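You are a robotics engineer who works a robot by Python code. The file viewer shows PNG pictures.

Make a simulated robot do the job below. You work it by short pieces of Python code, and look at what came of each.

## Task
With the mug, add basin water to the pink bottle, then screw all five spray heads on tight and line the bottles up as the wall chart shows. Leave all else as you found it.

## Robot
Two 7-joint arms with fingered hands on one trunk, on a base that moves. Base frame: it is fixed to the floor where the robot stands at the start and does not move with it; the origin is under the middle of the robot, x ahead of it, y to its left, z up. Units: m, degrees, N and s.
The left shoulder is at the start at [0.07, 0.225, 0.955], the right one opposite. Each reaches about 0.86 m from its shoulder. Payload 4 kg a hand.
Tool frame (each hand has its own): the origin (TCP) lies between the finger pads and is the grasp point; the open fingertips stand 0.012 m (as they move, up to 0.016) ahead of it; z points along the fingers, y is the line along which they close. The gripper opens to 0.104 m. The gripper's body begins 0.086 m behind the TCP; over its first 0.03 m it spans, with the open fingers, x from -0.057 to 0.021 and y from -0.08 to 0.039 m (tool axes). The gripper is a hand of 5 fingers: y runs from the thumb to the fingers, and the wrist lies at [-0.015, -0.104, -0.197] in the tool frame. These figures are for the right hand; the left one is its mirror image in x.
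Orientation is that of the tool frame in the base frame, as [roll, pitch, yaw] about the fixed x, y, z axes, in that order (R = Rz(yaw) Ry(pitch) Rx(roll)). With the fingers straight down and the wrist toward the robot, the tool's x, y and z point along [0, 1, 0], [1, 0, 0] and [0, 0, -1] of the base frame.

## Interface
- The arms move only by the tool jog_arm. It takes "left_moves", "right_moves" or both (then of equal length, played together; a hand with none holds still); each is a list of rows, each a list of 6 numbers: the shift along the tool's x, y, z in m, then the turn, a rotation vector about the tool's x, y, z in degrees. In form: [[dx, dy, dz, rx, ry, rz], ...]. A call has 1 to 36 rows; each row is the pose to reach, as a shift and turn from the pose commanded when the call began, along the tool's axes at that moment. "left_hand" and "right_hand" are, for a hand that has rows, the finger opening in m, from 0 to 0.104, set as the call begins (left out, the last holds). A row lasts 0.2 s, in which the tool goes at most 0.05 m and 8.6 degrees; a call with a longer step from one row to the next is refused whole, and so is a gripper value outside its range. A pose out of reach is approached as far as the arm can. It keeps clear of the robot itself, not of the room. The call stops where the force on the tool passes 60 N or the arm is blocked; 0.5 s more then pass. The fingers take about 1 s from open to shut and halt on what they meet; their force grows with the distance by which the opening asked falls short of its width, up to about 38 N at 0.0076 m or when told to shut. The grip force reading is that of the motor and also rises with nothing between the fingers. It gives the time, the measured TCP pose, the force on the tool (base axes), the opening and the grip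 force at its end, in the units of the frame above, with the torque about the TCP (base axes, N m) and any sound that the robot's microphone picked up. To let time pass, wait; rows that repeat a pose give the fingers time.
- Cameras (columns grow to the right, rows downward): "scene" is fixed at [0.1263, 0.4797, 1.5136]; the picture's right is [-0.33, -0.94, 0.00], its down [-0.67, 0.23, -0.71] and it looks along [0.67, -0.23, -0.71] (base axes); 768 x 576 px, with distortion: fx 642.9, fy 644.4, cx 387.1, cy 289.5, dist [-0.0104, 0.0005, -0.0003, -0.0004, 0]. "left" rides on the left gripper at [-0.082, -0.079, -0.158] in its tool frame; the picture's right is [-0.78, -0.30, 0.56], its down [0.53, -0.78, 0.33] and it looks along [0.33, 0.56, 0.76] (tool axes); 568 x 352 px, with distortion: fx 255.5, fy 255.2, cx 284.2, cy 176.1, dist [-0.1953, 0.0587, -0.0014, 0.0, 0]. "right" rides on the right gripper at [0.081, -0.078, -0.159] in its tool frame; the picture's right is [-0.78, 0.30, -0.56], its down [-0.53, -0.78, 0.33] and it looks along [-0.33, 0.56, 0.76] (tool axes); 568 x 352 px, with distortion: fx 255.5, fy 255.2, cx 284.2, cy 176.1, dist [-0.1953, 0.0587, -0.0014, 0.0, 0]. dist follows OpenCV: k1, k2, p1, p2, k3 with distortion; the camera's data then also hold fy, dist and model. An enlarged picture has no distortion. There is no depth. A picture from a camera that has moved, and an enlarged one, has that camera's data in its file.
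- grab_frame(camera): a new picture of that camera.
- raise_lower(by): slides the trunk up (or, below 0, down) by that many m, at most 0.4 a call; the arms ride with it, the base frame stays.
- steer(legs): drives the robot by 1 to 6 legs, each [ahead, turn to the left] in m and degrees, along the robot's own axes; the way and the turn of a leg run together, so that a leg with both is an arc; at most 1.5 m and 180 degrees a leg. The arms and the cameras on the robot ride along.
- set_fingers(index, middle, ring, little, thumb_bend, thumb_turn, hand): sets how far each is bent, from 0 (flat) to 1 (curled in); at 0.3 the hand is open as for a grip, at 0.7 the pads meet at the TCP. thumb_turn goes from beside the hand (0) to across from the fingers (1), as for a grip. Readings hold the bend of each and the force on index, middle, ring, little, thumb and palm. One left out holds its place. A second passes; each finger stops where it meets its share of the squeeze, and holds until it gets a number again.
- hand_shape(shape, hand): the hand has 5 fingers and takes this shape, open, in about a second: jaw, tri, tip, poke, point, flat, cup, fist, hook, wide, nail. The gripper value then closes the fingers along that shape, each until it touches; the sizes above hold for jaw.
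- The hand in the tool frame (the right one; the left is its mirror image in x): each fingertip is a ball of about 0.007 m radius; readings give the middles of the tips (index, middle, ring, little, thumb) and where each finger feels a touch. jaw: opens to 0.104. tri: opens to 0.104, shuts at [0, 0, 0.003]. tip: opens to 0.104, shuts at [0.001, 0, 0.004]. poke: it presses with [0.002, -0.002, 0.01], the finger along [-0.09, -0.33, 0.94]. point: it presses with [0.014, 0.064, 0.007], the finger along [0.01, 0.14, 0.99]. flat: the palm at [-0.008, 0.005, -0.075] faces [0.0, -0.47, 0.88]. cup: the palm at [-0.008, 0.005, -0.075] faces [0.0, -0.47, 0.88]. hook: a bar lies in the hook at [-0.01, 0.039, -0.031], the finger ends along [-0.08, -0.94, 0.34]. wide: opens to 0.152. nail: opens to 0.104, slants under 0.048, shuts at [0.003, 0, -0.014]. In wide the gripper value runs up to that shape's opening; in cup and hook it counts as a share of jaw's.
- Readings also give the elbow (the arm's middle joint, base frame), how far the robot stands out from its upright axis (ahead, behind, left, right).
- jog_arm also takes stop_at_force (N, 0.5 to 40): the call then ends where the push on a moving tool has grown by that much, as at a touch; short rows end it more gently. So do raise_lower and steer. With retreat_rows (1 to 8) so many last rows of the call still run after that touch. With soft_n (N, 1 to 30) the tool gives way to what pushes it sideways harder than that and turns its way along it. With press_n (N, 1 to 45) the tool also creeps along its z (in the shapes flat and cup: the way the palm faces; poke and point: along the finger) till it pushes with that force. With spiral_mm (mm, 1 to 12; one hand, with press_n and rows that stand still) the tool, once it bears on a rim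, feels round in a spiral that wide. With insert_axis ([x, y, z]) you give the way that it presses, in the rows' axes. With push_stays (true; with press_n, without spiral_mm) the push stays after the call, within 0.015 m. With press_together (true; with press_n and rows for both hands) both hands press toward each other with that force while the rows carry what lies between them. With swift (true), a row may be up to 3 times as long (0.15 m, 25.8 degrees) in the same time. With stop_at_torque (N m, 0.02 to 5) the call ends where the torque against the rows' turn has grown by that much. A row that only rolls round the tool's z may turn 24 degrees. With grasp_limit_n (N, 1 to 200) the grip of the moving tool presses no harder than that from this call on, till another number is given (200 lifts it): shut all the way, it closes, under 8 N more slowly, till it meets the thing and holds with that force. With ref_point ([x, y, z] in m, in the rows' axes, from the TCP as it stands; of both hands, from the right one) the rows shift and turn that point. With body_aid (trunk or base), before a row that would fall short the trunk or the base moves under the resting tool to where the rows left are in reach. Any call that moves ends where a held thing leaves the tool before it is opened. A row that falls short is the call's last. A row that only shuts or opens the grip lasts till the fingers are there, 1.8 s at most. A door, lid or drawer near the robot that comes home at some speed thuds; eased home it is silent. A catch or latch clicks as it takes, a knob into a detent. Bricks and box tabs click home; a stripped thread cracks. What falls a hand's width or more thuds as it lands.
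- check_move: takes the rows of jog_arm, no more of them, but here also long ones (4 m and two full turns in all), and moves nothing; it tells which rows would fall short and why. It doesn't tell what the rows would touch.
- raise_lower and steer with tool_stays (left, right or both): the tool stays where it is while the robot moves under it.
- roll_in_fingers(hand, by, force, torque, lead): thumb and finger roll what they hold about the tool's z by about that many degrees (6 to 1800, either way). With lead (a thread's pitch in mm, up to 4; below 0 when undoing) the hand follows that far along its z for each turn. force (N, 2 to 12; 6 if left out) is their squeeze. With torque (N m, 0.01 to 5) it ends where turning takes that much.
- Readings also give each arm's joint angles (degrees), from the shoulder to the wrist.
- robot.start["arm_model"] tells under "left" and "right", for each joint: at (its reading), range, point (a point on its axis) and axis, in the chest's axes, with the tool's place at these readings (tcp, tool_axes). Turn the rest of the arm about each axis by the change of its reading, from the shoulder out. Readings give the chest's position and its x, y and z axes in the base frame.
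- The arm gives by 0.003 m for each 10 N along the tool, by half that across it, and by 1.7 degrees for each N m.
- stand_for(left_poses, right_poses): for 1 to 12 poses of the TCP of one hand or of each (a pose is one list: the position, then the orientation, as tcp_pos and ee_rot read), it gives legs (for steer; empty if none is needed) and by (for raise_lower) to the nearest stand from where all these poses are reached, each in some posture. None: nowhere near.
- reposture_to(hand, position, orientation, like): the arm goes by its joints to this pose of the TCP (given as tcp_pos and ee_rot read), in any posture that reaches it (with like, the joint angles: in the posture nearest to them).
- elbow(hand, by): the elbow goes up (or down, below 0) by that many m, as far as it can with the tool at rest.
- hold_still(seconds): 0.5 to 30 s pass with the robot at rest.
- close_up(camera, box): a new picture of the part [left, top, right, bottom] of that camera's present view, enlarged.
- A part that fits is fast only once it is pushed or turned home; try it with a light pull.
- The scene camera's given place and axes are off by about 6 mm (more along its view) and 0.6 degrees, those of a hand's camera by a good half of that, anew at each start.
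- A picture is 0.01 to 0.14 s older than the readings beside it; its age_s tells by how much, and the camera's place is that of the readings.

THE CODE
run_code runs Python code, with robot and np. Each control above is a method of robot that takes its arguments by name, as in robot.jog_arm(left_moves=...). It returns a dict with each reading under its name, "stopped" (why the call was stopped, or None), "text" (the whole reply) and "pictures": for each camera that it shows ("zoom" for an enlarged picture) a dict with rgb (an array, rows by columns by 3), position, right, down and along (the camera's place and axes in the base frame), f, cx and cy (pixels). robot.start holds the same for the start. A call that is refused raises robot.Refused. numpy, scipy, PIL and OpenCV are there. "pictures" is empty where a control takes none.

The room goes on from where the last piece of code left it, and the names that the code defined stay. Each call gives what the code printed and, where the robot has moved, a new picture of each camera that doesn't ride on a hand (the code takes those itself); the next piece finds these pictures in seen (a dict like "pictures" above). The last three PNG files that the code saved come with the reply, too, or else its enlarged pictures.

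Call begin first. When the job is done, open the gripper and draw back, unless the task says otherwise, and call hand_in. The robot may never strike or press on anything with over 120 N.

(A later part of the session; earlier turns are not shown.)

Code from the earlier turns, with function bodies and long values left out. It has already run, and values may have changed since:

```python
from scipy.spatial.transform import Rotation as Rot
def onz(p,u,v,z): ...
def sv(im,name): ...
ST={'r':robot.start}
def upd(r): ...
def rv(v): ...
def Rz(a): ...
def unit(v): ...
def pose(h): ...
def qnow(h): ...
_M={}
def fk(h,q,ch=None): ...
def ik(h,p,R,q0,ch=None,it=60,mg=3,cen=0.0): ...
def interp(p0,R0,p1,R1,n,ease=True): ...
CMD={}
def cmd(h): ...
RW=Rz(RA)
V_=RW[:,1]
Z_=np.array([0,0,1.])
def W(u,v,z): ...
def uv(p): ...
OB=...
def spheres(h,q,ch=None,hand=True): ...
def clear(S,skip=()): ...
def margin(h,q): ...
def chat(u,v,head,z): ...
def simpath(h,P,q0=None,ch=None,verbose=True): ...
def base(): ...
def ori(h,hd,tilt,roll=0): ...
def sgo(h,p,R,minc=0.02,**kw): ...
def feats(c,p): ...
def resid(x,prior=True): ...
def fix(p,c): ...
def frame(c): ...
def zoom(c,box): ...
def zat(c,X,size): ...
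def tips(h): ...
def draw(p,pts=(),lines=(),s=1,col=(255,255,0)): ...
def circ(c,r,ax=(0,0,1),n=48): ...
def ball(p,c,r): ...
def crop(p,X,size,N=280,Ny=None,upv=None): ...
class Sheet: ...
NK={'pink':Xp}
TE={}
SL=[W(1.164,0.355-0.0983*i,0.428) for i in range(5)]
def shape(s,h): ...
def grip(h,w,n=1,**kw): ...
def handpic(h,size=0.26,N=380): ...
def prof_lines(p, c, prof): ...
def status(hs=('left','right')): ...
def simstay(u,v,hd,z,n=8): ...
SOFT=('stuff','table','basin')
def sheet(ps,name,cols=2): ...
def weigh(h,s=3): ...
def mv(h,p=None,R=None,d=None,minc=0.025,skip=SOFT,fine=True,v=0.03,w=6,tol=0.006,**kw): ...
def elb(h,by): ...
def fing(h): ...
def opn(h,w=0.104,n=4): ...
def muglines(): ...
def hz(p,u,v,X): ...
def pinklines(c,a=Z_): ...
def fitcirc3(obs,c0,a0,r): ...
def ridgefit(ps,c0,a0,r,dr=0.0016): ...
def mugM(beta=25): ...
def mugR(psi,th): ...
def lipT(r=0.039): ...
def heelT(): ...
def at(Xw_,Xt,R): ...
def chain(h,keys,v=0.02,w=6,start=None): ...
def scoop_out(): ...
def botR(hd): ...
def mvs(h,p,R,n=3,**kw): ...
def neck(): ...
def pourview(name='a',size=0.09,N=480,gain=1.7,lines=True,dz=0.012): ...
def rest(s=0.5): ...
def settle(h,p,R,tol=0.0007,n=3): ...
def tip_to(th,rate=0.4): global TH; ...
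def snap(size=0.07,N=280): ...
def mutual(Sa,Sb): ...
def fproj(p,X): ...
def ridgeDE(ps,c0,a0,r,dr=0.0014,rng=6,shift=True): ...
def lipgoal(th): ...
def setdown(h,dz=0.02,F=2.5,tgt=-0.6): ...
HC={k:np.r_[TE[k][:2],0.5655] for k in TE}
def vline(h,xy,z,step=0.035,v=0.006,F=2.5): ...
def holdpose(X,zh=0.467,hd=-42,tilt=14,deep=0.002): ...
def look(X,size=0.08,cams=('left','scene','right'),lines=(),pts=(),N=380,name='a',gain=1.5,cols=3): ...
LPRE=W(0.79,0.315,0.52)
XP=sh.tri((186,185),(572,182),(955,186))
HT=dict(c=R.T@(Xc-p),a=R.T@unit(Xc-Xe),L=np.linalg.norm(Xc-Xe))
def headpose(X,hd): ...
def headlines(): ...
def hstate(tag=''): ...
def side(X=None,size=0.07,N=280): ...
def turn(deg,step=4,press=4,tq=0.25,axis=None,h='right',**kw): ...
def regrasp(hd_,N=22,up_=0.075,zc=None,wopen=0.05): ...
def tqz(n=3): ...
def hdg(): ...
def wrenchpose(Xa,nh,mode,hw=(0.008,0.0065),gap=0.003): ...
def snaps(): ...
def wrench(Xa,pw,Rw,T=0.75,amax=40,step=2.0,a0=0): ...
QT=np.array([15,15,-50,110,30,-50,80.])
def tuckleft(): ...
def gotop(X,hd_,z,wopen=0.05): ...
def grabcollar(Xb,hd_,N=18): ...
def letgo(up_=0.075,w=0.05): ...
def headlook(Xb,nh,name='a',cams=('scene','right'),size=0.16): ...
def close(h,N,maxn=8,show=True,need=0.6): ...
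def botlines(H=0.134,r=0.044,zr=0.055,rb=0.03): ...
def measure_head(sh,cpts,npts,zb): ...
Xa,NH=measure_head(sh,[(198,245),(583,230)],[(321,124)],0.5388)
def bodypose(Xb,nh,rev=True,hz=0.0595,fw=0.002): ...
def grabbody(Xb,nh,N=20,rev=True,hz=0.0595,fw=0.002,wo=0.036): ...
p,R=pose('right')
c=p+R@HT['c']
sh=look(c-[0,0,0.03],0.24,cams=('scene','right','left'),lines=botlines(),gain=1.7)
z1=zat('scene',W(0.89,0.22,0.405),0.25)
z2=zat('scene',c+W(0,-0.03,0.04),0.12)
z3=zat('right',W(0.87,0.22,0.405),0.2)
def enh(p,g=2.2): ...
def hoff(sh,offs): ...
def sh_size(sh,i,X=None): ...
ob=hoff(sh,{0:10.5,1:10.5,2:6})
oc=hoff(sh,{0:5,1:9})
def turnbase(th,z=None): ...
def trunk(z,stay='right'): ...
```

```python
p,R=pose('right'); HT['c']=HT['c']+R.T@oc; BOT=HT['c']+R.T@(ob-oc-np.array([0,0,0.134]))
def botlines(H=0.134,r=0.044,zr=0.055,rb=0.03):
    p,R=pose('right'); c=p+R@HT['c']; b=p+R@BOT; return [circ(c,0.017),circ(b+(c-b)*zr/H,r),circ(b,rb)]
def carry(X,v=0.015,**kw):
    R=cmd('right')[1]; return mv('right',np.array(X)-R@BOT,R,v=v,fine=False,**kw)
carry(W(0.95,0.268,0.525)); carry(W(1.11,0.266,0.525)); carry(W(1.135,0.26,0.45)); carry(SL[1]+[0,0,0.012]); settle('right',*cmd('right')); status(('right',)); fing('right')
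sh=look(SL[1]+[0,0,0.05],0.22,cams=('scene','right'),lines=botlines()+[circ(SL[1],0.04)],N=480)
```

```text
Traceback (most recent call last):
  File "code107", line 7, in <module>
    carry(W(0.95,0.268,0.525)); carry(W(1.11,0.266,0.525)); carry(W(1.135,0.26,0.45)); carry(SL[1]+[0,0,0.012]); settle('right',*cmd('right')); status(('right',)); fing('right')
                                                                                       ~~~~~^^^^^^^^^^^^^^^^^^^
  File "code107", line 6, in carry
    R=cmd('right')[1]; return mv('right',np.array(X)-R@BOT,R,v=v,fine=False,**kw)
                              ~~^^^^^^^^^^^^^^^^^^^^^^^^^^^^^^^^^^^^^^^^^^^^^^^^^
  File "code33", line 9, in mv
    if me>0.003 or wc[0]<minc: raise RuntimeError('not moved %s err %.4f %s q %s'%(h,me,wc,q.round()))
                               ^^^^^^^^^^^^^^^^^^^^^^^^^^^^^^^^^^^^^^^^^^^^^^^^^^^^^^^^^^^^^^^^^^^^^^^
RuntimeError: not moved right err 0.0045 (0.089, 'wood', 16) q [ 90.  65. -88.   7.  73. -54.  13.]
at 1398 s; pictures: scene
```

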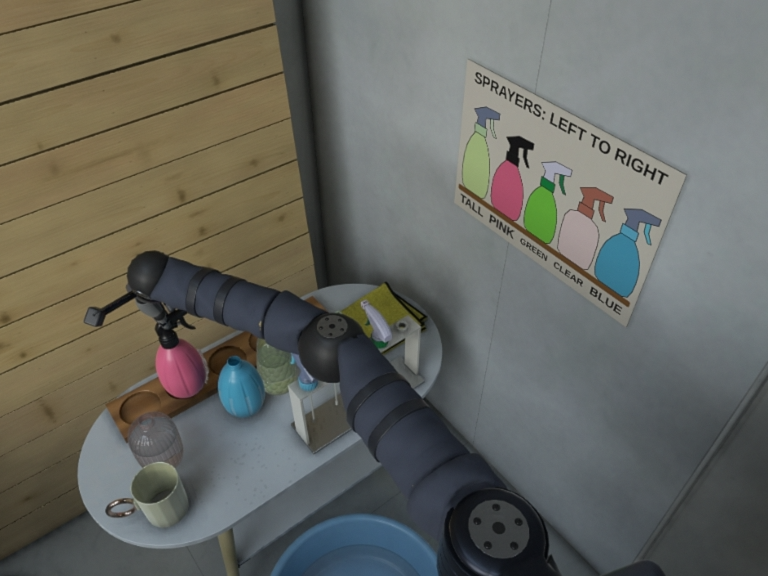

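```python
p,R=cmd('right'); R=rv(-2.5*V_)@R
mv('right',SL[1]+[0,0,0.008]-R@BOT,R,v=0.01); status(('right',)); r=rest(4); print(r['right_mean force']); fing('right')
sh=look(SL[1]+[0,0,0.05],0.22,cams=('scene','right'),lines=botlines()+[circ(SL[1],0.04)],N=480)
p,R=pose('right'); c=p+R@HT['c']
z1=zat('scene',W(0.92,0.24,0.405),0.3); z2=zat('scene',c+W(0,-0.01,0.01),0.16)
sheet([enh(z1),np.clip(z2['rgb']*1.7,0,255).astype(np.uint8)],'b')
```

```text
r uv [1.162  0.2584 0.6303] q [89, 75, -91, 28, 67, -55, 27] clr (0.096, 'wood', 16) F [-0.5  0.5 -5.5] M [ 0.01 -0.03  0.01] w 0.0037 g 20.2
[0.04, 0.11, -4.84]
r w 0.0037 g 20.0 ff [12.7, 3.5, 2.8, 0.0, 18.0, 0.0] bend [0.67, 0.68, 0.71, 0.71, 0.65, 1.0] touch [[0.0075, 0.0051, 0.0029], [-0.0101, 0.0037, 0.0042], [-0.0264, 0.0021, 0.0042], None, [-0.0002, -0.0087, 0.0029]] F [-0.7  0.  -5.5]
at 1409 s; pictures: scene, a.png, b.png
```

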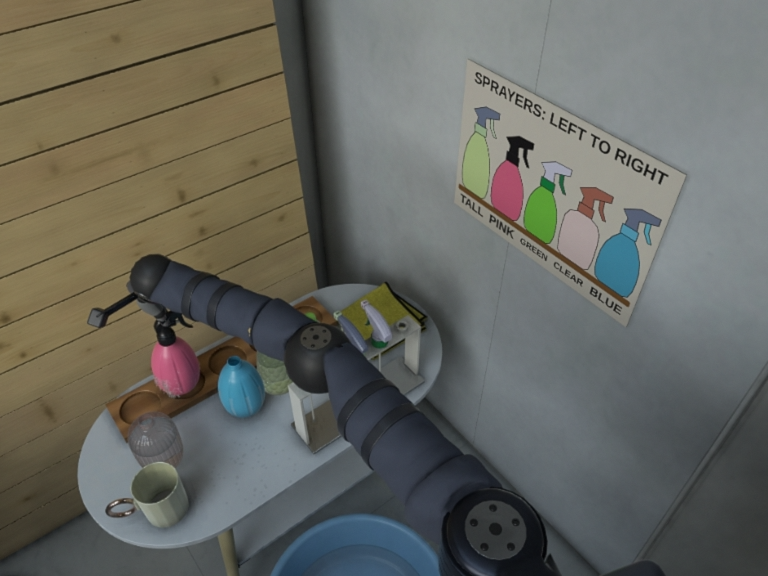

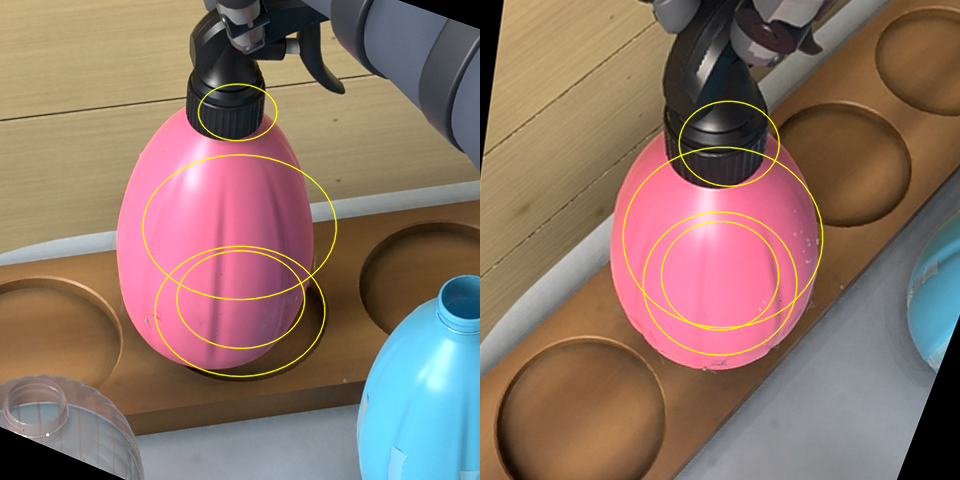

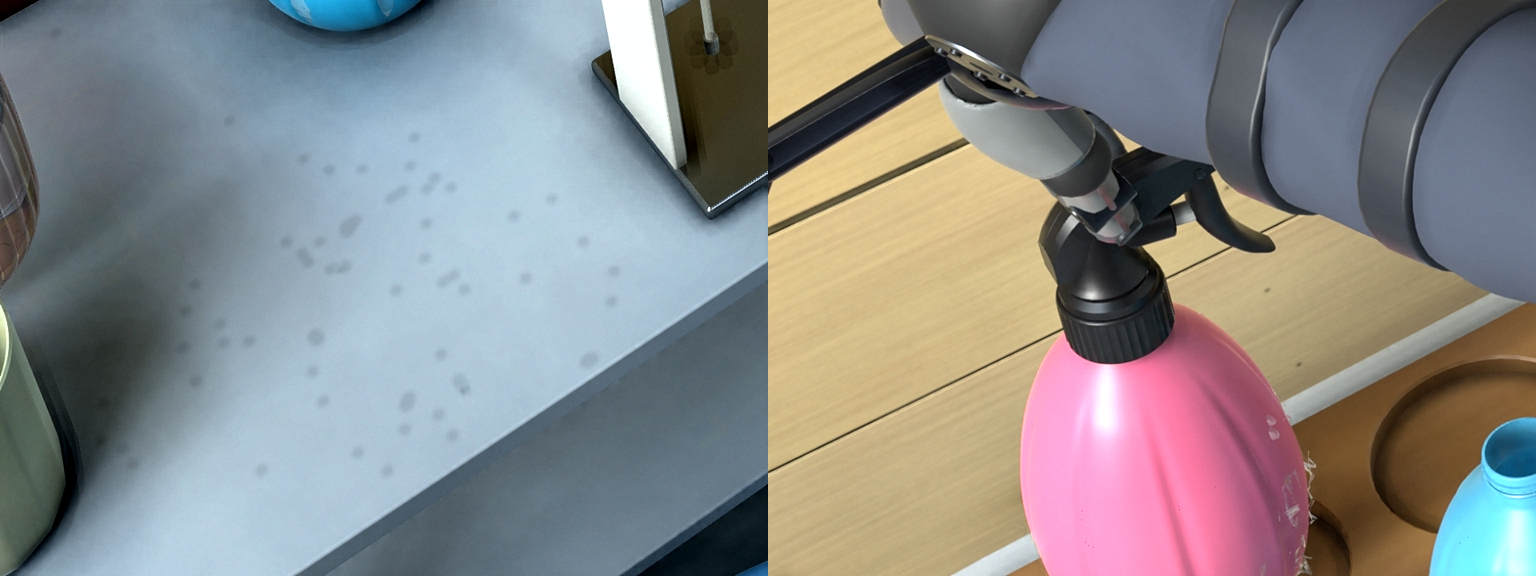

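```python
p,R=pose('right'); HT['c']=HT['c']+R.T@W(0.0,0.006,0); BOT=BOT+R.T@W(-0.008,0.014,0)
def plumb(R,keep=0.0):
    a=unit(R@(HT['c']-BOT)); return Rot.from_rotvec(np.cross(a,Z_)*(1-keep)).as_matrix()@R
R=plumb(R,0.3); mv('right',SL[1]+[0,0,0.004]-R@BOT,R,v=0.006,w=2,fine=False); rest(); status(('right',))
sh=look(SL[1]+[0,0,0.05],0.22,cams=('scene','right'),lines=botlines()+[circ(SL[1],0.04)],N=480)
```

```text
r uv [1.1682 0.2485 0.6271] q [88, 73, -91, 24, 68, -54, 24] clr (0.091, 'wood', 16) F [-0.2 -0.2 -4.3] M [ 0.02 -0.03 -0.02] w 0.0039 g 20.0
at 1415 s; pictures: scene, a.png
```

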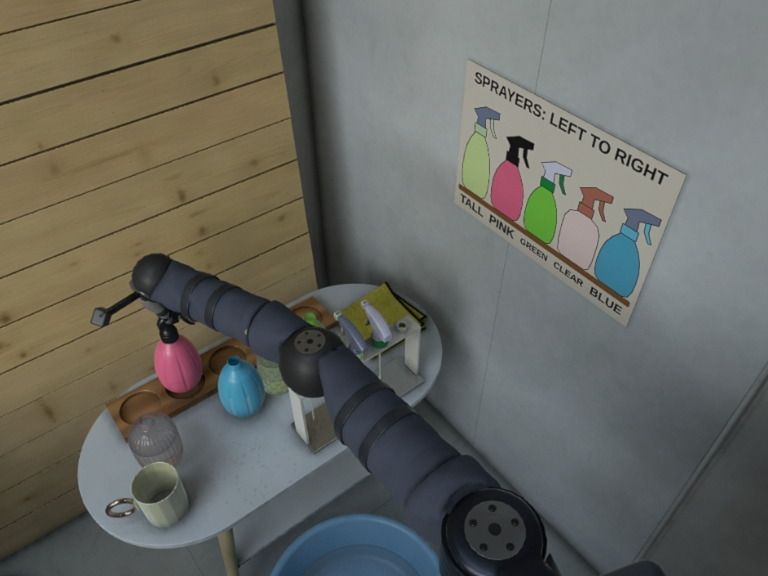

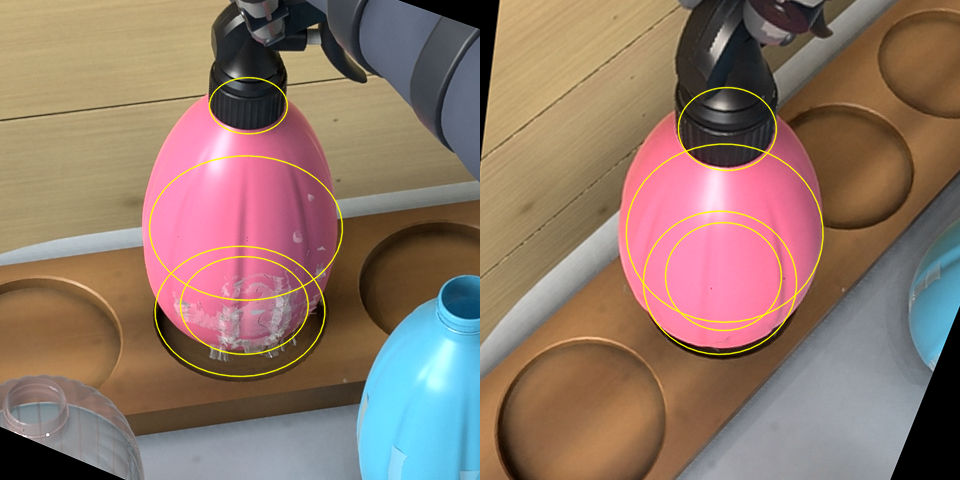

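```python
setdown('right',dz=0.022,F=3.5,tgt=-1.2); p,R=pose('right'); print('bottom',uv(p+R@BOT))
opn('right',0.02,3); opn('right',0.04,3); rest(); CMD.pop('right',None)
r=mv('right',d=W(-0.003,0,0.04),v=0.008,stop_at_force=3,fine=False); assert not r['stopped']
mv('right',d=W(-0.08,-0.06,0.04),fine=False); rest(3)
S1=np.r_[SL[1][:2],0.42]
sh=look(SL[1]+[0,0,0.07],0.26,cams=('scene','right'),lines=[circ(S1+[0,0,0.134],0.017),circ(S1+[0,0,0.055],0.044),circ(SL[1],0.04)],N=480)
z1=zat('scene',W(1.10,0.26,0.42),0.3); sv(enh(z1,1.8),'b')
```

```text
>> stopped in row 14 (right hand): the force on the tool changed by as much as was asked; the commanded pose now lies on the row's line, as far along as the tool got
stopped: stopped in row 14 (right hand): the force on the tool changed by as mu
  z 0.6111 F [ 0.27 -0.14 -3.41]
  z 0.6110 F [ 0.04  0.03 -1.23]
  z 0.6109 F [0.03 0.41 0.43]
bottom [1.1644 0.2555 0.4159]
at 1438 s; pictures: scene, a.png, b.png
```

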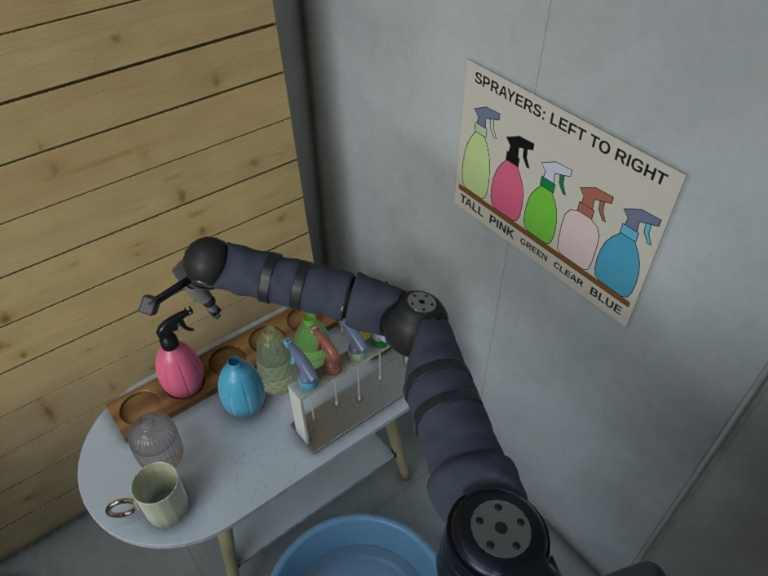

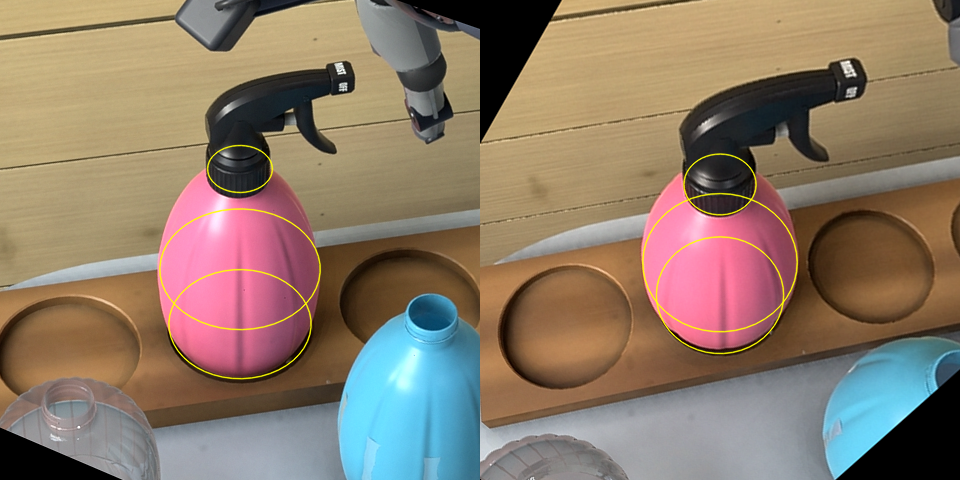

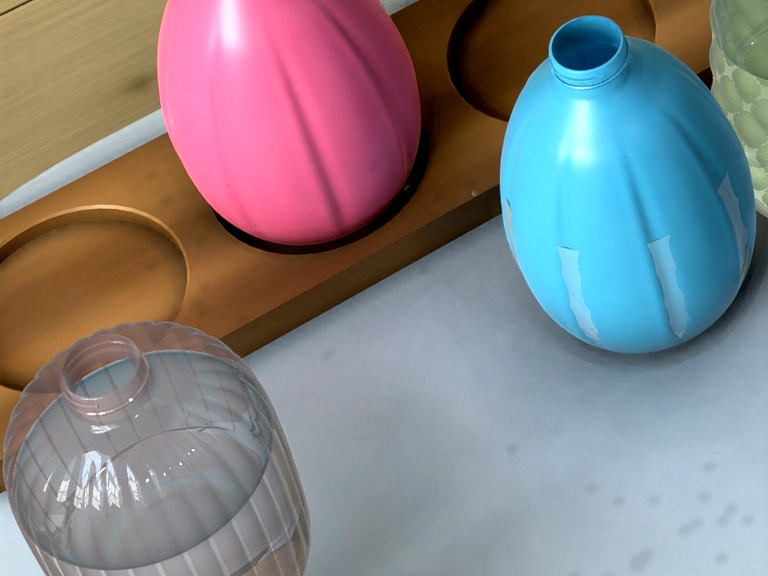

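```python
shape('tri','right'); CXN=np.array([0.0,0,0])
def hoverneck(X,hd_=90,dz=0.06,w=0.044):
    R=ori('right',hd_,90); p=np.r_[X[:2],X[2]+dz]; mvs('right',p,R,2,grip=w); settle('right',p,R,tol=0.001,n=1)
hoverneck(NK['blue']); status(('right',))
sh=look(NK['blue'],0.07,cams=('scene','right'),lines=[circ(NK['blue'],0.0128)])
```

```text
r uv [1.0517 0.1784 0.6136] q [96, 108, -97, 79, 61, -62, 49] clr (0.203, 'wood', 16) F [-0.3 -0.5 -0.9] M [-0.02 -0.03  0.01] w 0.0432 g 0.1
at 1446 s; pictures: scene, a.png
```

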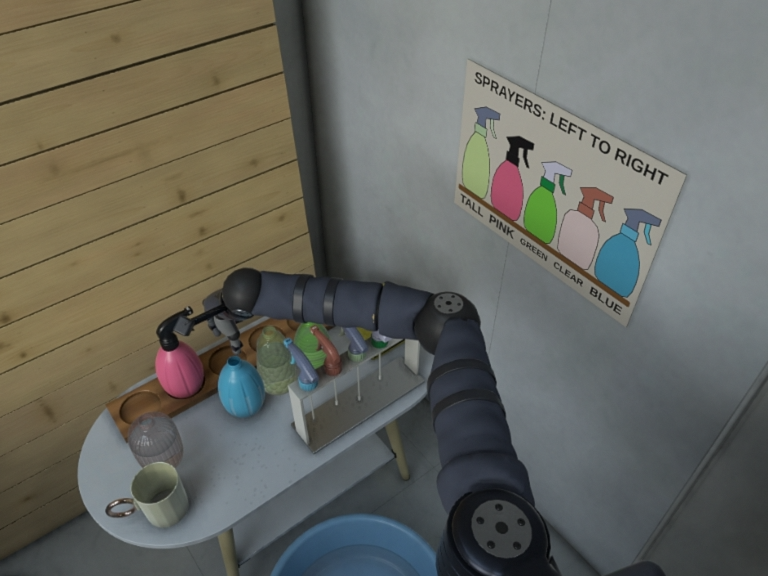

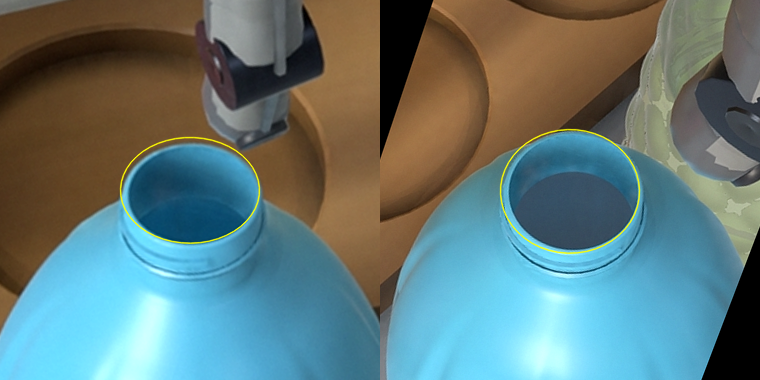

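```python
import inspect
status()
```

```text
l uv [0.4512 0.4954 0.4865] q [17, 17, -54, 110, 29, -48, 84] clr (0.077, 'shelf', 16) F [-0.4 -0.3 -0.6] M [-0.02 -0.03  0.07] w 0.1004 g 0.1
r uv [1.0517 0.1784 0.6136] q [96, 108, -97, 79, 61, -62, 49] clr (0.203, 'wood', 16) F [-0.3 -0.5 -0.9] M [-0.02 -0.03  0.01] w 0.0432 g 0.1
at 1446 s; pictures: none, as the robot has not moved
```

```python
print(OB); print(LPRE, QT, XP, uv(XP), HT); print({k:uv(v) for k,v in NK.items()}); print(HC, TE)
```

```text
{'wall': ('b', [0.39, -1, -1], [2, -0.332, 3]), 'door': ('b', [-2, -1, -1], [2, -0.375, 3]), 'wood': ('b', [1.29, -1, -1], [2, 2, 3]), 'shelf': ('b', [-1, 0.65, -1], [0.42, 2, 0.85]), 'lwall': ('b', [-2, 0.98, -1], [2, 2, 3]), 'table': ('b', [0.85, -0.29, 0.0], [1.26, 0.53, 0.405]), 'floor': ('b', [-3, -3, -1], [3, 3, 0]), 'shelftop': ('b', [-1, 0.65, 0.79], [0.5, 2, 0.86]), 'basin': ('c', (0.676, 0.172), 0.196, 0, 0.132), 'stuff': ('b', [0.88, -0.17, 0.39], [1.12, 0.41, 0.635])}
[0.654  0.5437 0.52  ] [ 15.  15. -50. 110.  30. -50.  80.] [0.7877 0.5009 0.5559] [0.904  0.233  0.5559] {'c': array([ 0.015 , -0.0067,  0.0591]), 'a': array([-0.1409,  0.0052, -0.99  ]), 'L': np.float64(0.12234387104779576), 'n': array([-0.99  ,  0.0024,  0.1409])}
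{'pink': array([1.0479, 0.2735, 0.5534]), 'clear': array([1.0383, 0.3605, 0.5414]), 'blue': array([1.0521, 0.1791, 0.5527]), 'tall': array([1.0574, 0.095 , 0.578 ]), 'green': array([1.0641, 0.0027, 0.5489])}
{'blue': array([0.8341, 0.3777, 0.578 ]), 'clear': array([0.8511, 0.3254, 0.578 ]), 'tall': array([0.8683, 0.274 , 0.578 ]), 'green': array([0.8842, 0.2219, 0.578 ]), 'pink': array([0.9011, 0.1706, 0.578 ])} {'blue': array([0.8352, 0.3765, 0.4464]), 'clear': array([0.8518, 0.3259, 0.4524]), 'tall': array([0.8693, 0.2735, 0.4201]), 'green': array([0.8863, 0.2215, 0.4477]), 'pink': array([0.9086, 0.1681, 0.4347])}
at 1446 s; pictures: none, as the robot has not moved
```

```python
X=NK['blue']; R=cmd('right')[1]
f0=weigh('right',2); print(uv(f0))
r=mv('right',np.r_[X[:2],0.556],R,v=0.006,stop_at_force=2.5,fine=False); print(r['stopped'])
settle('right',np.r_[X[:2],0.5495],R,tol=0.001,n=2); status(('right',))
sh=look(X,0.12,cams=('scene','right'),lines=[circ(X,0.0128)],N=450)
```

```text
[-0.0014  0.1897 -0.04  ]
None
r uv [1.0529 0.1784 0.5481] q [94, 107, -108, 77, 61, -51, 56] clr (0.203, 'wood', 16) F [-0.2  0.2  0. ] M [-0.01  0.    0.01] w 0.0432 g 0.1
at 1458 s; pictures: scene, a.png
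```

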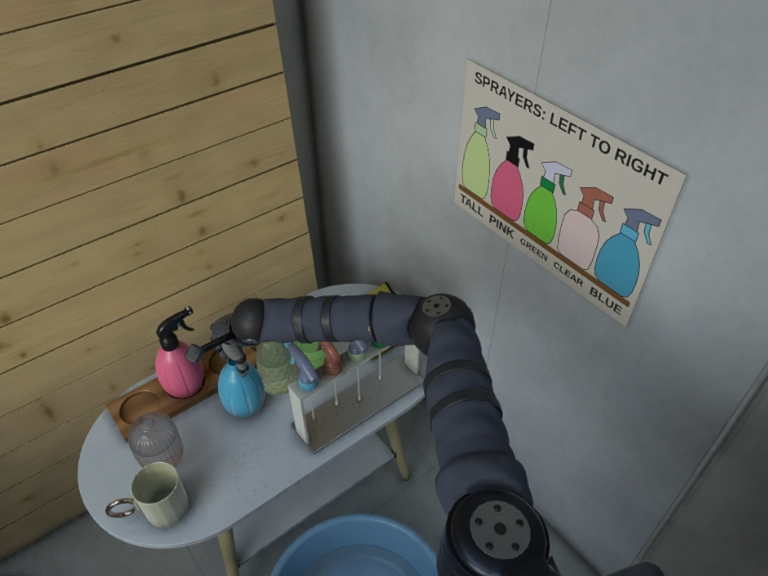

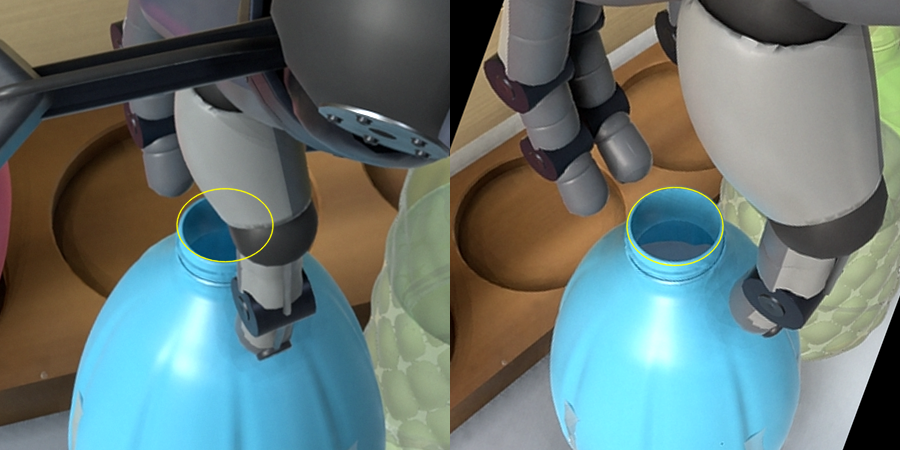

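```python
close('right',16); rest(); CMD.pop('right',None); p,R=pose('right'); print(uv(p), uv(weigh('right',1)))
r=mv('right',d=[0,0,0.006],v=0.002,fine=False); f=weigh('right',2); print('F',uv(f),'M',uv(ST['r']['right_moment']),'z',pose('right')[0][2]); fing('right')
sh=look(X-[0,0,0.06],0.2,cams=('scene','right'),N=450)
```

```text
r w 0.018 g 11.2 ff [4.5, 6.5, 0.1, 0.1, 10.2, 0.1] bend [0.64, 0.65, 1.0, 1.0, 0.62, 1.0] touch [[0.0066, 0.0105, 0.0043], [-0.0055, 0.0101, 0.0078], None, None, [-0.0005, -0.0131, 0.0033]] F [ 0.5 -0.3  1. ]
[1.0532 0.1782 0.5482] [0.0911 0.0861 0.76  ]
F [ 0.0183  0.0887 -4.38  ] M [ 0.0314  0.0319 -0.01  ] z 0.5528
r w 0.0167 g 15.5 ff [7.4, 9.3, 0.0, 0.1, 14.0, 0.1] bend [0.64, 0.66, 1.0, 1.0, 0.62, 1.0] touch [[0.0072, 0.0114, 0.0029], [-0.0058, 0.0094, 0.0047], None, None, [0.0007, -0.013, 0.003]] F [ 0.1  0.1 -4.4]
at 1470 s; pictures: scene, a.png
```

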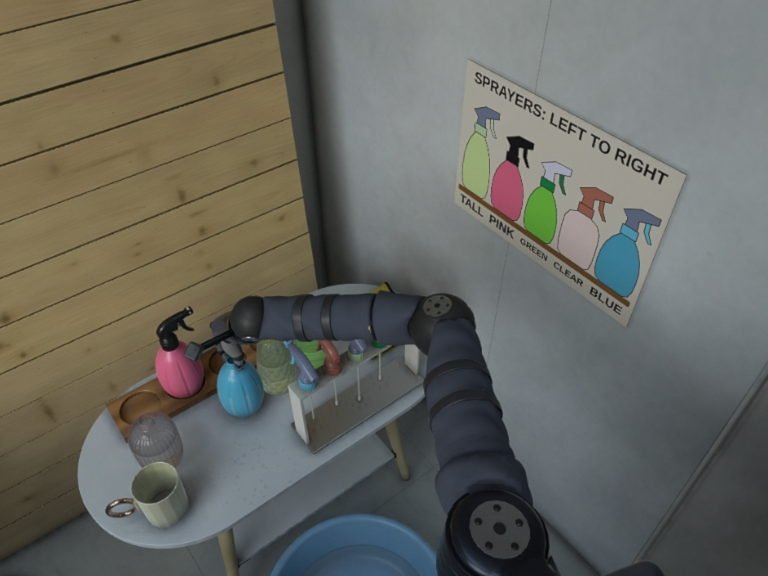

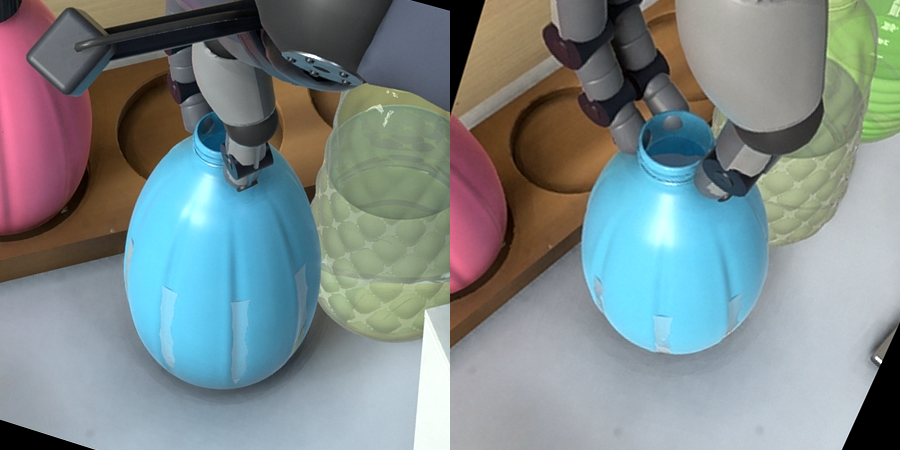

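```python
z=0.5555; R=cmd('right')[1]
keys=[(W(1.0525,0.1795,z),R),(W(1.01,0.215,z),R),(W(0.904,0.233,z),R)]
P=chain('right',keys,v=0.012); Q,me,w=simpath('right',P)
assert me<0.002
for k in keys:
    r=mv('right',*k,v=0.012,fine=False,stop_at_force=4); fing('right'); assert not r['stopped']
rest(); print(uv(pose('right')[0]))
f=setdown('right',0.014,F=3.0); fing('right')
XW=W(0.904,0.233,0.5527)
sh=look(XW-[0,0,0.05],0.2,cams=('scene','right'),N=450)
```

```text
sim right err 0.0002 clear (-0.03, 'stuff', 16, 3) margin 30 q [  92.  115. -106.  114.   46.  -69.   82.]
r w 0.0165 g 15.8 ff [6.6, 9.1, 0.1, 0.1, 14.3, 0.0] bend [0.64, 0.66, 1.0, 1.0, 0.62, 1.0] touch [[0.007, 0.0113, 0.0046], [-0.0074, 0.0092, 0.0037], None, None, [0.0004, -0.0126, 0.003]] F [-0.2 -0.3 -4.1]
r w 0.0165 g 16.3 ff [6.8, 9.4, 0.0, 0.0, 14.2, 0.1] bend [0.64, 0.66, 1.0, 1.0, 0.62, 1.0] touch [[0.0077, 0.0109, 0.0039], [-0.0068, 0.0087, 0.0042], None, None, [0.0001, -0.0129, 0.0024]] F [-0.9 -0.2 -3.7]
r w 0.0161 g 16.5 ff [7.1, 8.9, 0.1, 0.0, 14.1, 0.1] bend [0.64, 0.66, 1.0, 1.0, 0.63, 1.0] touch [[0.0068, 0.0111, 0.0045], [-0.008, 0.009, 0.004], None, None, [-0.0007, -0.0125, 0.0029]] F [-0.1  0.7 -4.5]
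[0.9044 0.2322 0.5557]
>> stopped in row 7 (right hand): the force on the tool changed by as much as was asked; the commanded pose now lies on the row's line, as far along as the tool got
stopped: stopped in row 7 (right hand): the force on the tool changed by as muc
  z 0.5483 F [-0.26  0.03 -3.73]
  z 0.5483 F [-0.54 -0.02 -2.02]
  z 0.5480 F [0.44 0.03 0.1 ]
r w 0.0163 g 15.8 ff [7.5, 11.1, 0.0, 0.0, 15.3, 0.1] bend [0.65, 0.66, 1.0, 1.0, 0.62, 1.0] touch [[0.0083, 0.0114, 0.0032], [-0.0063, 0.0088, 0.0051], None, None, [0.0, -0.0135, 0.0033]] F [ 1.5  0.4 -0.5]
at 1490 s; pictures: scene, a.png
```

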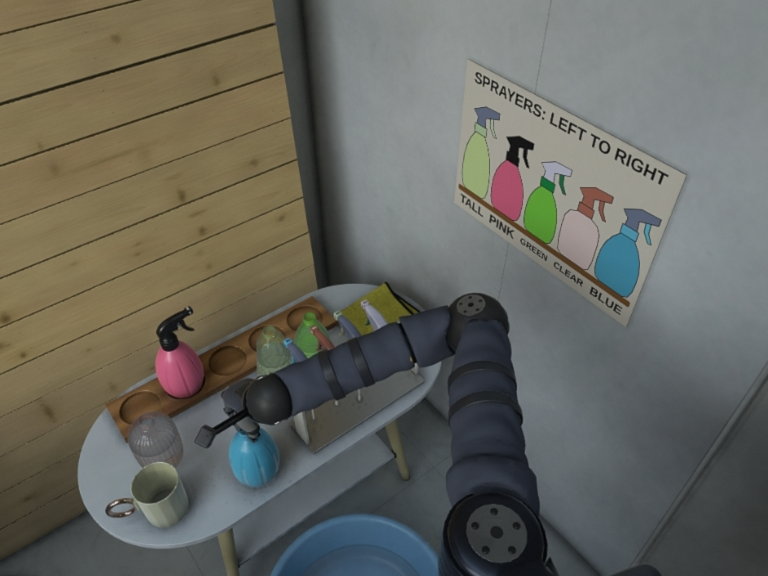

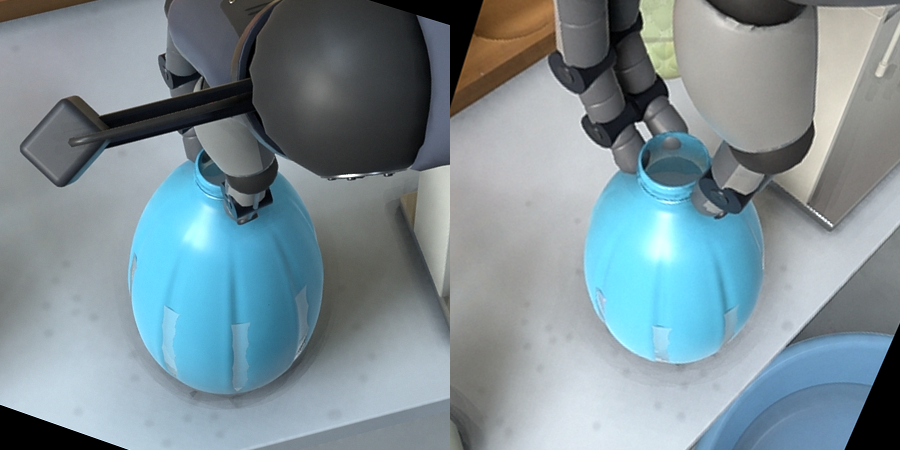

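```python
opn('right',0.030,3); opn('right',0.044,3); rest(); CMD.pop('right',None)
r=mv('right',d=[0,0,0.06],v=0.008,stop_at_force=3,fine=False); assert not r['stopped']
rest(); status()
sh=look(XW,0.07,cams=('scene','right'),N=450,lines=[circ(XW,0.0128)])
```

```text
l uv [0.4519 0.495  0.4863] q [18, 17, -53, 110, 29, -49, 84] clr (0.078, 'shelf', 16) F [ 0.3 -1.1 -0.2] M [ 0.02 -0.01  0.  ] w 0.1004 g 0.0
r uv [0.9045 0.2336 0.6072] q [91, 116, -94, 115, 52, -76, 76] clr (0.211, 'wall', 6) F [ 0.3  0.6 -0.5] M [0.01 0.01 0.  ] w 0.0422 g 0.0
at 1501 s; pictures: scene, a.png
```

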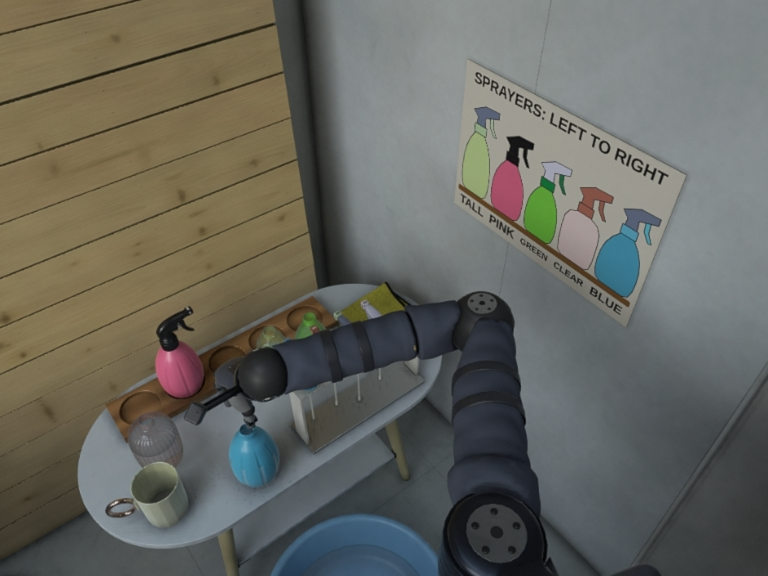

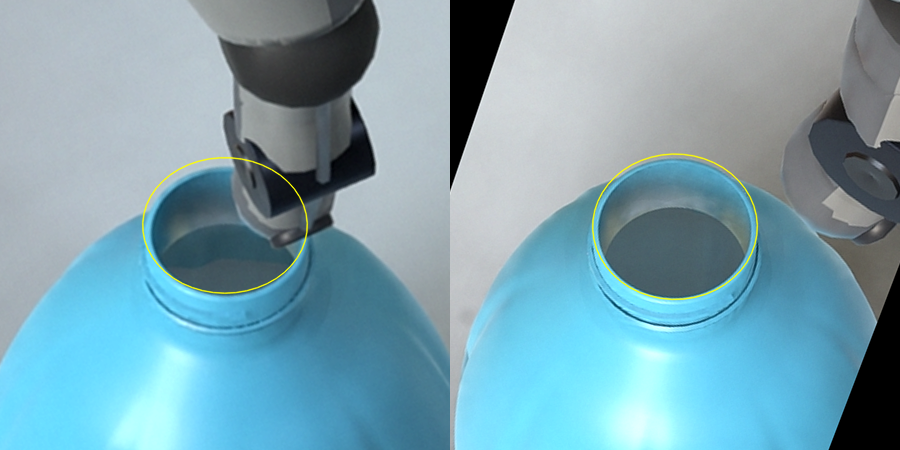

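```python
mv('right',d=[0,0,0.08],fine=False); shape('jaw','right'); opn('right',0.05,3)
turnbase(28); status()
trunk(0.79); status(); print(base())
```

```text
turnbase 2.8557047659620765e-05 (0.203, 'wall', 6) (0.079, 'shelf', 16) [ 91.  42. -81.  86.  55. -87.  70.]
None [ 0.1926  0.1596 27.4375  0.8233]
l uv [0.612  0.2217 0.487 ] q [18, 16, -53, 111, 29, -50, 84] clr (0.085, 'shelf', 6) F [-0.4  0.1  0.2] M [ 0.    0.   -0.02] w 0.1004 g 0.0
r uv [0.9028 0.2268 0.6879] q [92, 42, -83, 86, 56, -86, 70] clr (0.206, 'wall', 6) F [ 0.5  0.2 -0.6] M [-0.02  0.02  0.  ] w 0.0496 g 0.0
l uv [0.6125 0.2218 0.4555] q [17, 16, -53, 110, 29, -49, 84] clr (0.085, 'shelf', 6) F [ 0.4 -0.8 -0.3] M [-0.03 -0.01  0.03] w 0.1004 g 0.1
r uv [0.9035 0.227  0.689 ] q [95, 41, -82, 84, 58, -89, 68] clr (0.209, 'wall', 6) F [-0.4 -0.5 -0.2] M [-0.02  0.04 -0.01] w 0.0496 g 0.0
[ 0.1924  0.1598 27.4457  0.7915]
at 1517 s; pictures: scene
```

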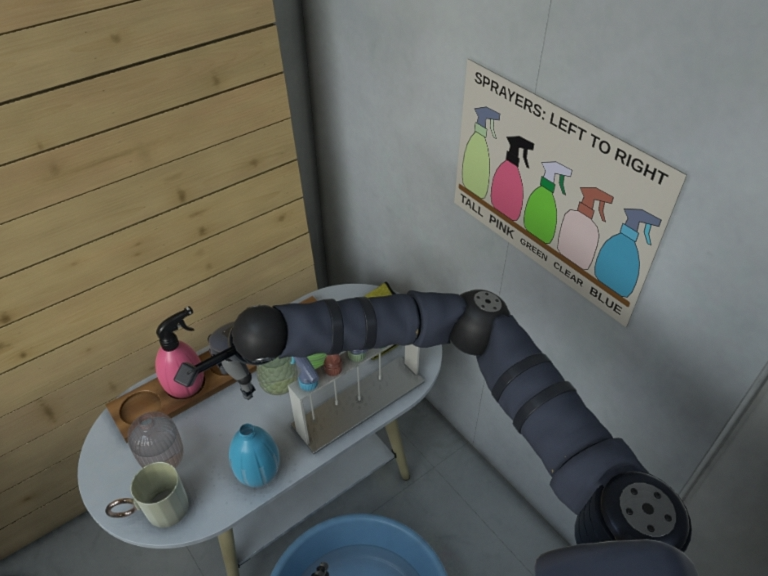

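```python
XP=W(0.904,0.233,0.5527)
pb,Rb=holdpose(XP); print(uv(pb),uv(LPRE), uv(pb-0.075*Rb[:,2]))
P=chain('left',[(LPRE,Rb),(pb-0.075*Rb[:,2],Rb),(pb,Rb)]); Q,me,w=simpath('left',P)
print([clear(spheres('left',q),SOFT) for q in Q[::4]]); print(Q[::4].round())
```

```text
[0.9055 0.2317 0.467 ] [0.79  0.315 0.52 ] [0.8514 0.2804 0.4851]
sim left err 0.0028 clear (0.006, 'stuff', 16, 24) margin 3 q [ 43. -20. -52.  37. -61. -15. 169.]
[(0.087, 'shelf', 6), (0.105, 'shelf', 6), (0.14, 'shelf', 6), (0.175, 'shelf', 6), (0.202, 'shelf', 6), (0.204, 'shelftop', 0), (0.204, 'shelftop', 0)]
[[ 17.  16. -52. 110.  28. -49.  84.]
 [ 17.  12. -48. 106.  20. -44.  87.]
 [ 18.   5. -42.  98.   9. -37.  89.]
 [ 18.  -3. -36.  90.  -2. -29.  91.]
 [ 21. -10. -34.  78.  -6. -22.  92.]
 [ 26. -18. -30.  62. -12. -14.  92.]
 [ 43. -20. -52.  37. -61. -15. 169.]]
at 1517 s; pictures: none, as the robot has not moved
```

```python
print(Q[-8:].round()); print(_M['left']['lim'])
b=base()
for z in (0.76,0.79):
  for q0 in ([26,-18,-30,62,-12,-14,92],[30,-10,-70,70,30,-40,80],[10,-20,0,70,-30,-20,80],[40,0,-80,70,60,-40,60]):
    ch=chat(b[0],b[1],b[2],z); q,e=ik('left',pb,Rb,q0,ch); print(z,q.round(),round(e,4),clear(spheres('left',q,ch),SOFT))
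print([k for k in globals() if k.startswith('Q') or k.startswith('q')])
```

```text
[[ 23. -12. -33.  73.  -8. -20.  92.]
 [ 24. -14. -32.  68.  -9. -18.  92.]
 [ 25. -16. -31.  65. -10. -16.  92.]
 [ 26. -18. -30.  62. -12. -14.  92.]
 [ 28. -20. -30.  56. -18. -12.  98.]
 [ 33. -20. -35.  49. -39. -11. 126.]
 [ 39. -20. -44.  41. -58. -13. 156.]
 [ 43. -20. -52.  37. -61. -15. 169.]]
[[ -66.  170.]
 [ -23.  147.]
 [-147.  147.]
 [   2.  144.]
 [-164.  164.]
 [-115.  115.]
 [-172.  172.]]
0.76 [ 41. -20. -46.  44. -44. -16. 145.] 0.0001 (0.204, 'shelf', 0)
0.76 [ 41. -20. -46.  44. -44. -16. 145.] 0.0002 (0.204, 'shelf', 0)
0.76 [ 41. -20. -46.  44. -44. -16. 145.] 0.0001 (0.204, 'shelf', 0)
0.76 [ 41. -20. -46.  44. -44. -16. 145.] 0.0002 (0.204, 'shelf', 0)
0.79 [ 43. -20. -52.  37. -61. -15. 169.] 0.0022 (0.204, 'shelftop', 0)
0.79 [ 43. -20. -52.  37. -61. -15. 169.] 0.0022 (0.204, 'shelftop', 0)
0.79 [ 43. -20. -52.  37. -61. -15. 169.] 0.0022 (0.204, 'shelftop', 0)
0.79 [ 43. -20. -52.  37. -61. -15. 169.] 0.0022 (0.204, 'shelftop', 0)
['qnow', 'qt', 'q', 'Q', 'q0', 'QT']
at 1517 s; pictures: none, as the robot has not moved
```

```python
def simall(th,z,heads=('blue',)):
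    b=base(); ch=chat(b[0],b[1],th,z)
    q=np.array([26,-18,-30,62,-12,-14,92.]); 
    for k in interp(LPRE,Rb,pb,Rb,8): q,e=ik('left',*k,q,ch)
    print(th,z,'L',q.round(),round(e,4))
    q=qnow('right'); 
    for zt in (0.575,0.76):
        out=[]
        q=qnow('right')
        for hd_ in list(range(90,191,20))+list(range(190,9,-20)):
            q,e=ik('right',np.r_[XP[:2],zt],ori('right',hd_,90),q,ch); out.append((e,margin('right',q).min(),clear(spheres('right',q,ch),SOFT)[0]))
        o=np.array(out); print('   R z',zt,'err %.4f margin %.0f clear %.3f'%(o[:,0].max(),o[:,1].min(),o[:,2].min()))
    for nm in heads:
        q=qnow('right'); Xb=np.r_[HC[nm][:2],0.567]; p,R=bodypose(Xb,0); out=[]
        for k in interp(*pose('right'),p+[0,0,0.06],R,10)+interp(p,R,p+[0,0,0.16],R,6): 
            q,e=ik('right',*k,q,ch); out.append((e,margin('right',q).min(),clear(spheres('right',q,ch),SOFT)[0]))
        o=np.array(out); print('   pick',nm,'err %.4f margin %.0f clear %.3f'%(o[:,0].max(),o[:,1].min(),o[:,2].min()),q.round())
for th in (22,27.4):
    for z in (0.76,0.79): simall(th,z,('blue','green'))
```

```text
22 0.76 L [ 33. -20. -28.  54. -31. -15. 114.] 0.0001
   R z 0.575 err 0.0002 margin 5 clear 0.173
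   R z 0.76 err 0.0685 margin 3 clear 0.210
   pick blue err 0.0001 margin 21 clear 0.119 [104.  40. -67.  48. 104. -94. -56.]
   pick green err 0.0002 margin 10 clear 0.054 [ 107.   51.  -68.   38.  105. -105.  -72.]
22 0.79 L [ 34. -20. -29.  47. -50. -11. 134.] 0.0001
   R z 0.575 err 0.0002 margin 8 clear 0.173
   R z 0.76 err 0.0817 margin 3 clear 0.197
   pick blue err 0.0001 margin 24 clear 0.113 [101.  43. -68.  53. 106. -91. -55.]
   pick green err 0.0002 margin 14 clear 0.047 [ 103.   55.  -68.   45.  107. -101.  -72.]
27.4 0.76 L [ 41. -20. -46.  44. -44. -16. 145.] 0.0001
   R z 0.575 err 0.0002 margin 3 clear 0.166
   R z 0.76 err 0.0104 margin 3 clear 0.199
   pick blue err 0.0001 margin 20 clear 0.112 [104.  50. -68.  55. 105. -95. -53.]
   pick green err 0.0002 margin 9 clear 0.049 [ 108.   61.  -67.   45.  105. -106.  -70.]
27.4 0.79 L [ 43. -20. -52.  37. -62. -15. 169.] 0.002
   R z 0.575 err 0.0002 margin 3 clear 0.166
   R z 0.76 err 0.0018 margin 3 clear 0.190
   pick blue err 0.0001 margin 24 clear 0.106 [101.  53. -69.  60. 107. -91. -53.]
   pick green err 0.0002 margin 13 clear 0.044 [ 104.   64.  -68.   50.  107. -102.  -70.]
at 1517 s; pictures: none, as the robot has not moved
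```

```python
turnbase(24.5); trunk(0.77); 
mvs('left',LPRE,Rb,3,grip=0.104); mv('left',pb-0.075*Rb[:,2],Rb); status(); print(base())
sh=look(XP-[0,0,0.07],0.25,cams=('left','scene','right'),N=400,lines=[circ(XP,0.0128),circ(np.r_[XP[:2],0.46],0.044)])
```

```text
turnbase 2.2325817550635267e-05 (0.21, 'wall', 6) (0.085, 'shelf', 6) [ 95.  36. -82.  81.  58. -88.  67.]
None [ 0.1925  0.1597 24.4914  0.7916]
l uv [0.8509 0.2816 0.4836] q [31, -4, -45, 72, -23, -24, 124] clr (0.164, 'shelf', 6) F [ 1.1 -1.7  0.3] M [-0.04 -0.02 -0.02] w 0.1004 g 0.1
r uv [0.9025 0.2263 0.6877] q [97, 36, -80, 80, 59, -90, 65] clr (0.215, 'wall', 6) F [-0.3 -0.1  0.4] M [-0.01  0.    0.03] w 0.0496 g 0.2
[ 0.1912  0.1587 24.5076  0.7701]
at 1533 s; pictures: scene, a.png
```

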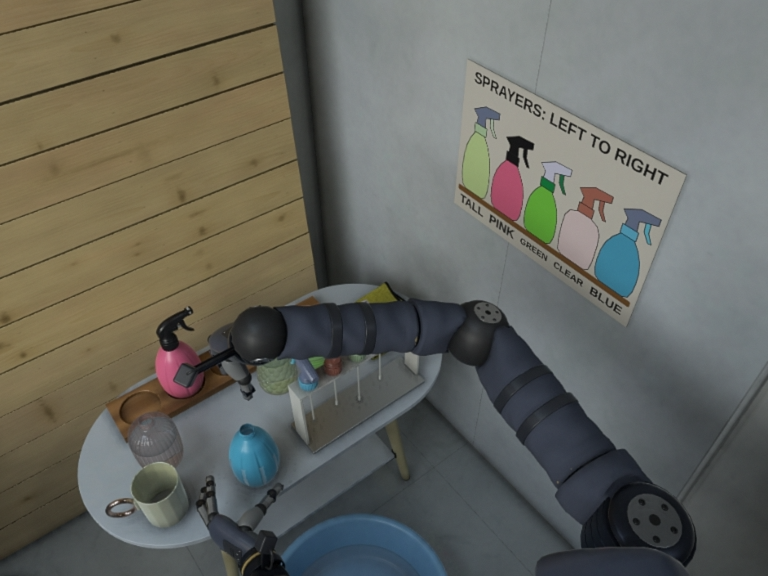

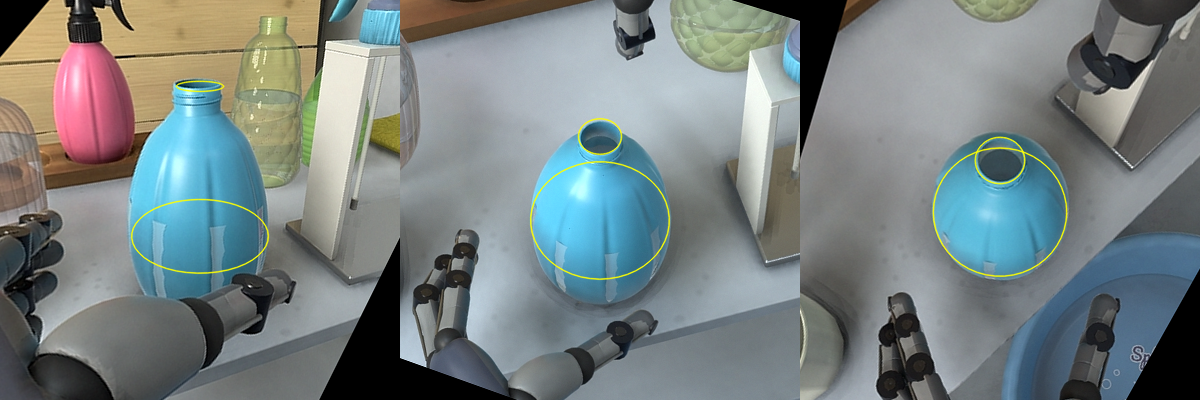

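```python
r=mv('left',pb,Rb,v=0.006,stop_at_force=2.0,fine=False); assert not r['stopped']
settle('left',pb,Rb,tol=0.001,n=2); status(('left',))
close('left',24); rest(); status(('left',))
sh=look(XP,0.06,N=400,lines=[circ(XP,0.0128)])
```

```text
l uv [0.9058 0.2309 0.4666] q [49, -11, -70, 47, -41, -26, 170] clr (0.173, 'shelf', 6) F [0.  0.1 0.4] M [ 0.01  0.04 -0.04] w 0.1004 g 0.1
l w 0.0821 g 23.7 ff [13.0, 7.3, 4.3, 0.7, 26.2, 0.0] bend [0.38, 0.37, 0.39, 0.43, 0.41, 0.98] touch [[-0.0058, 0.0452, -0.0045], [0.0117, 0.0446, 0.0032], [0.0268, 0.0432, 0.0012], [0.0403, 0.0377, -0.0141], [-0.0011, -0.0422, -0.0072]] F [-0.5 -0.5 -0.1]
l uv [0.9047 0.2302 0.467 ] q [49, -11, -70, 47, -41, -26, 169] clr (0.173, 'shelf', 6) F [-0.7 -0.8 -0.3] M [0.01 0.02 0.  ] w 0.082 g 24.0
at 1547 s; pictures: scene, a.png
```

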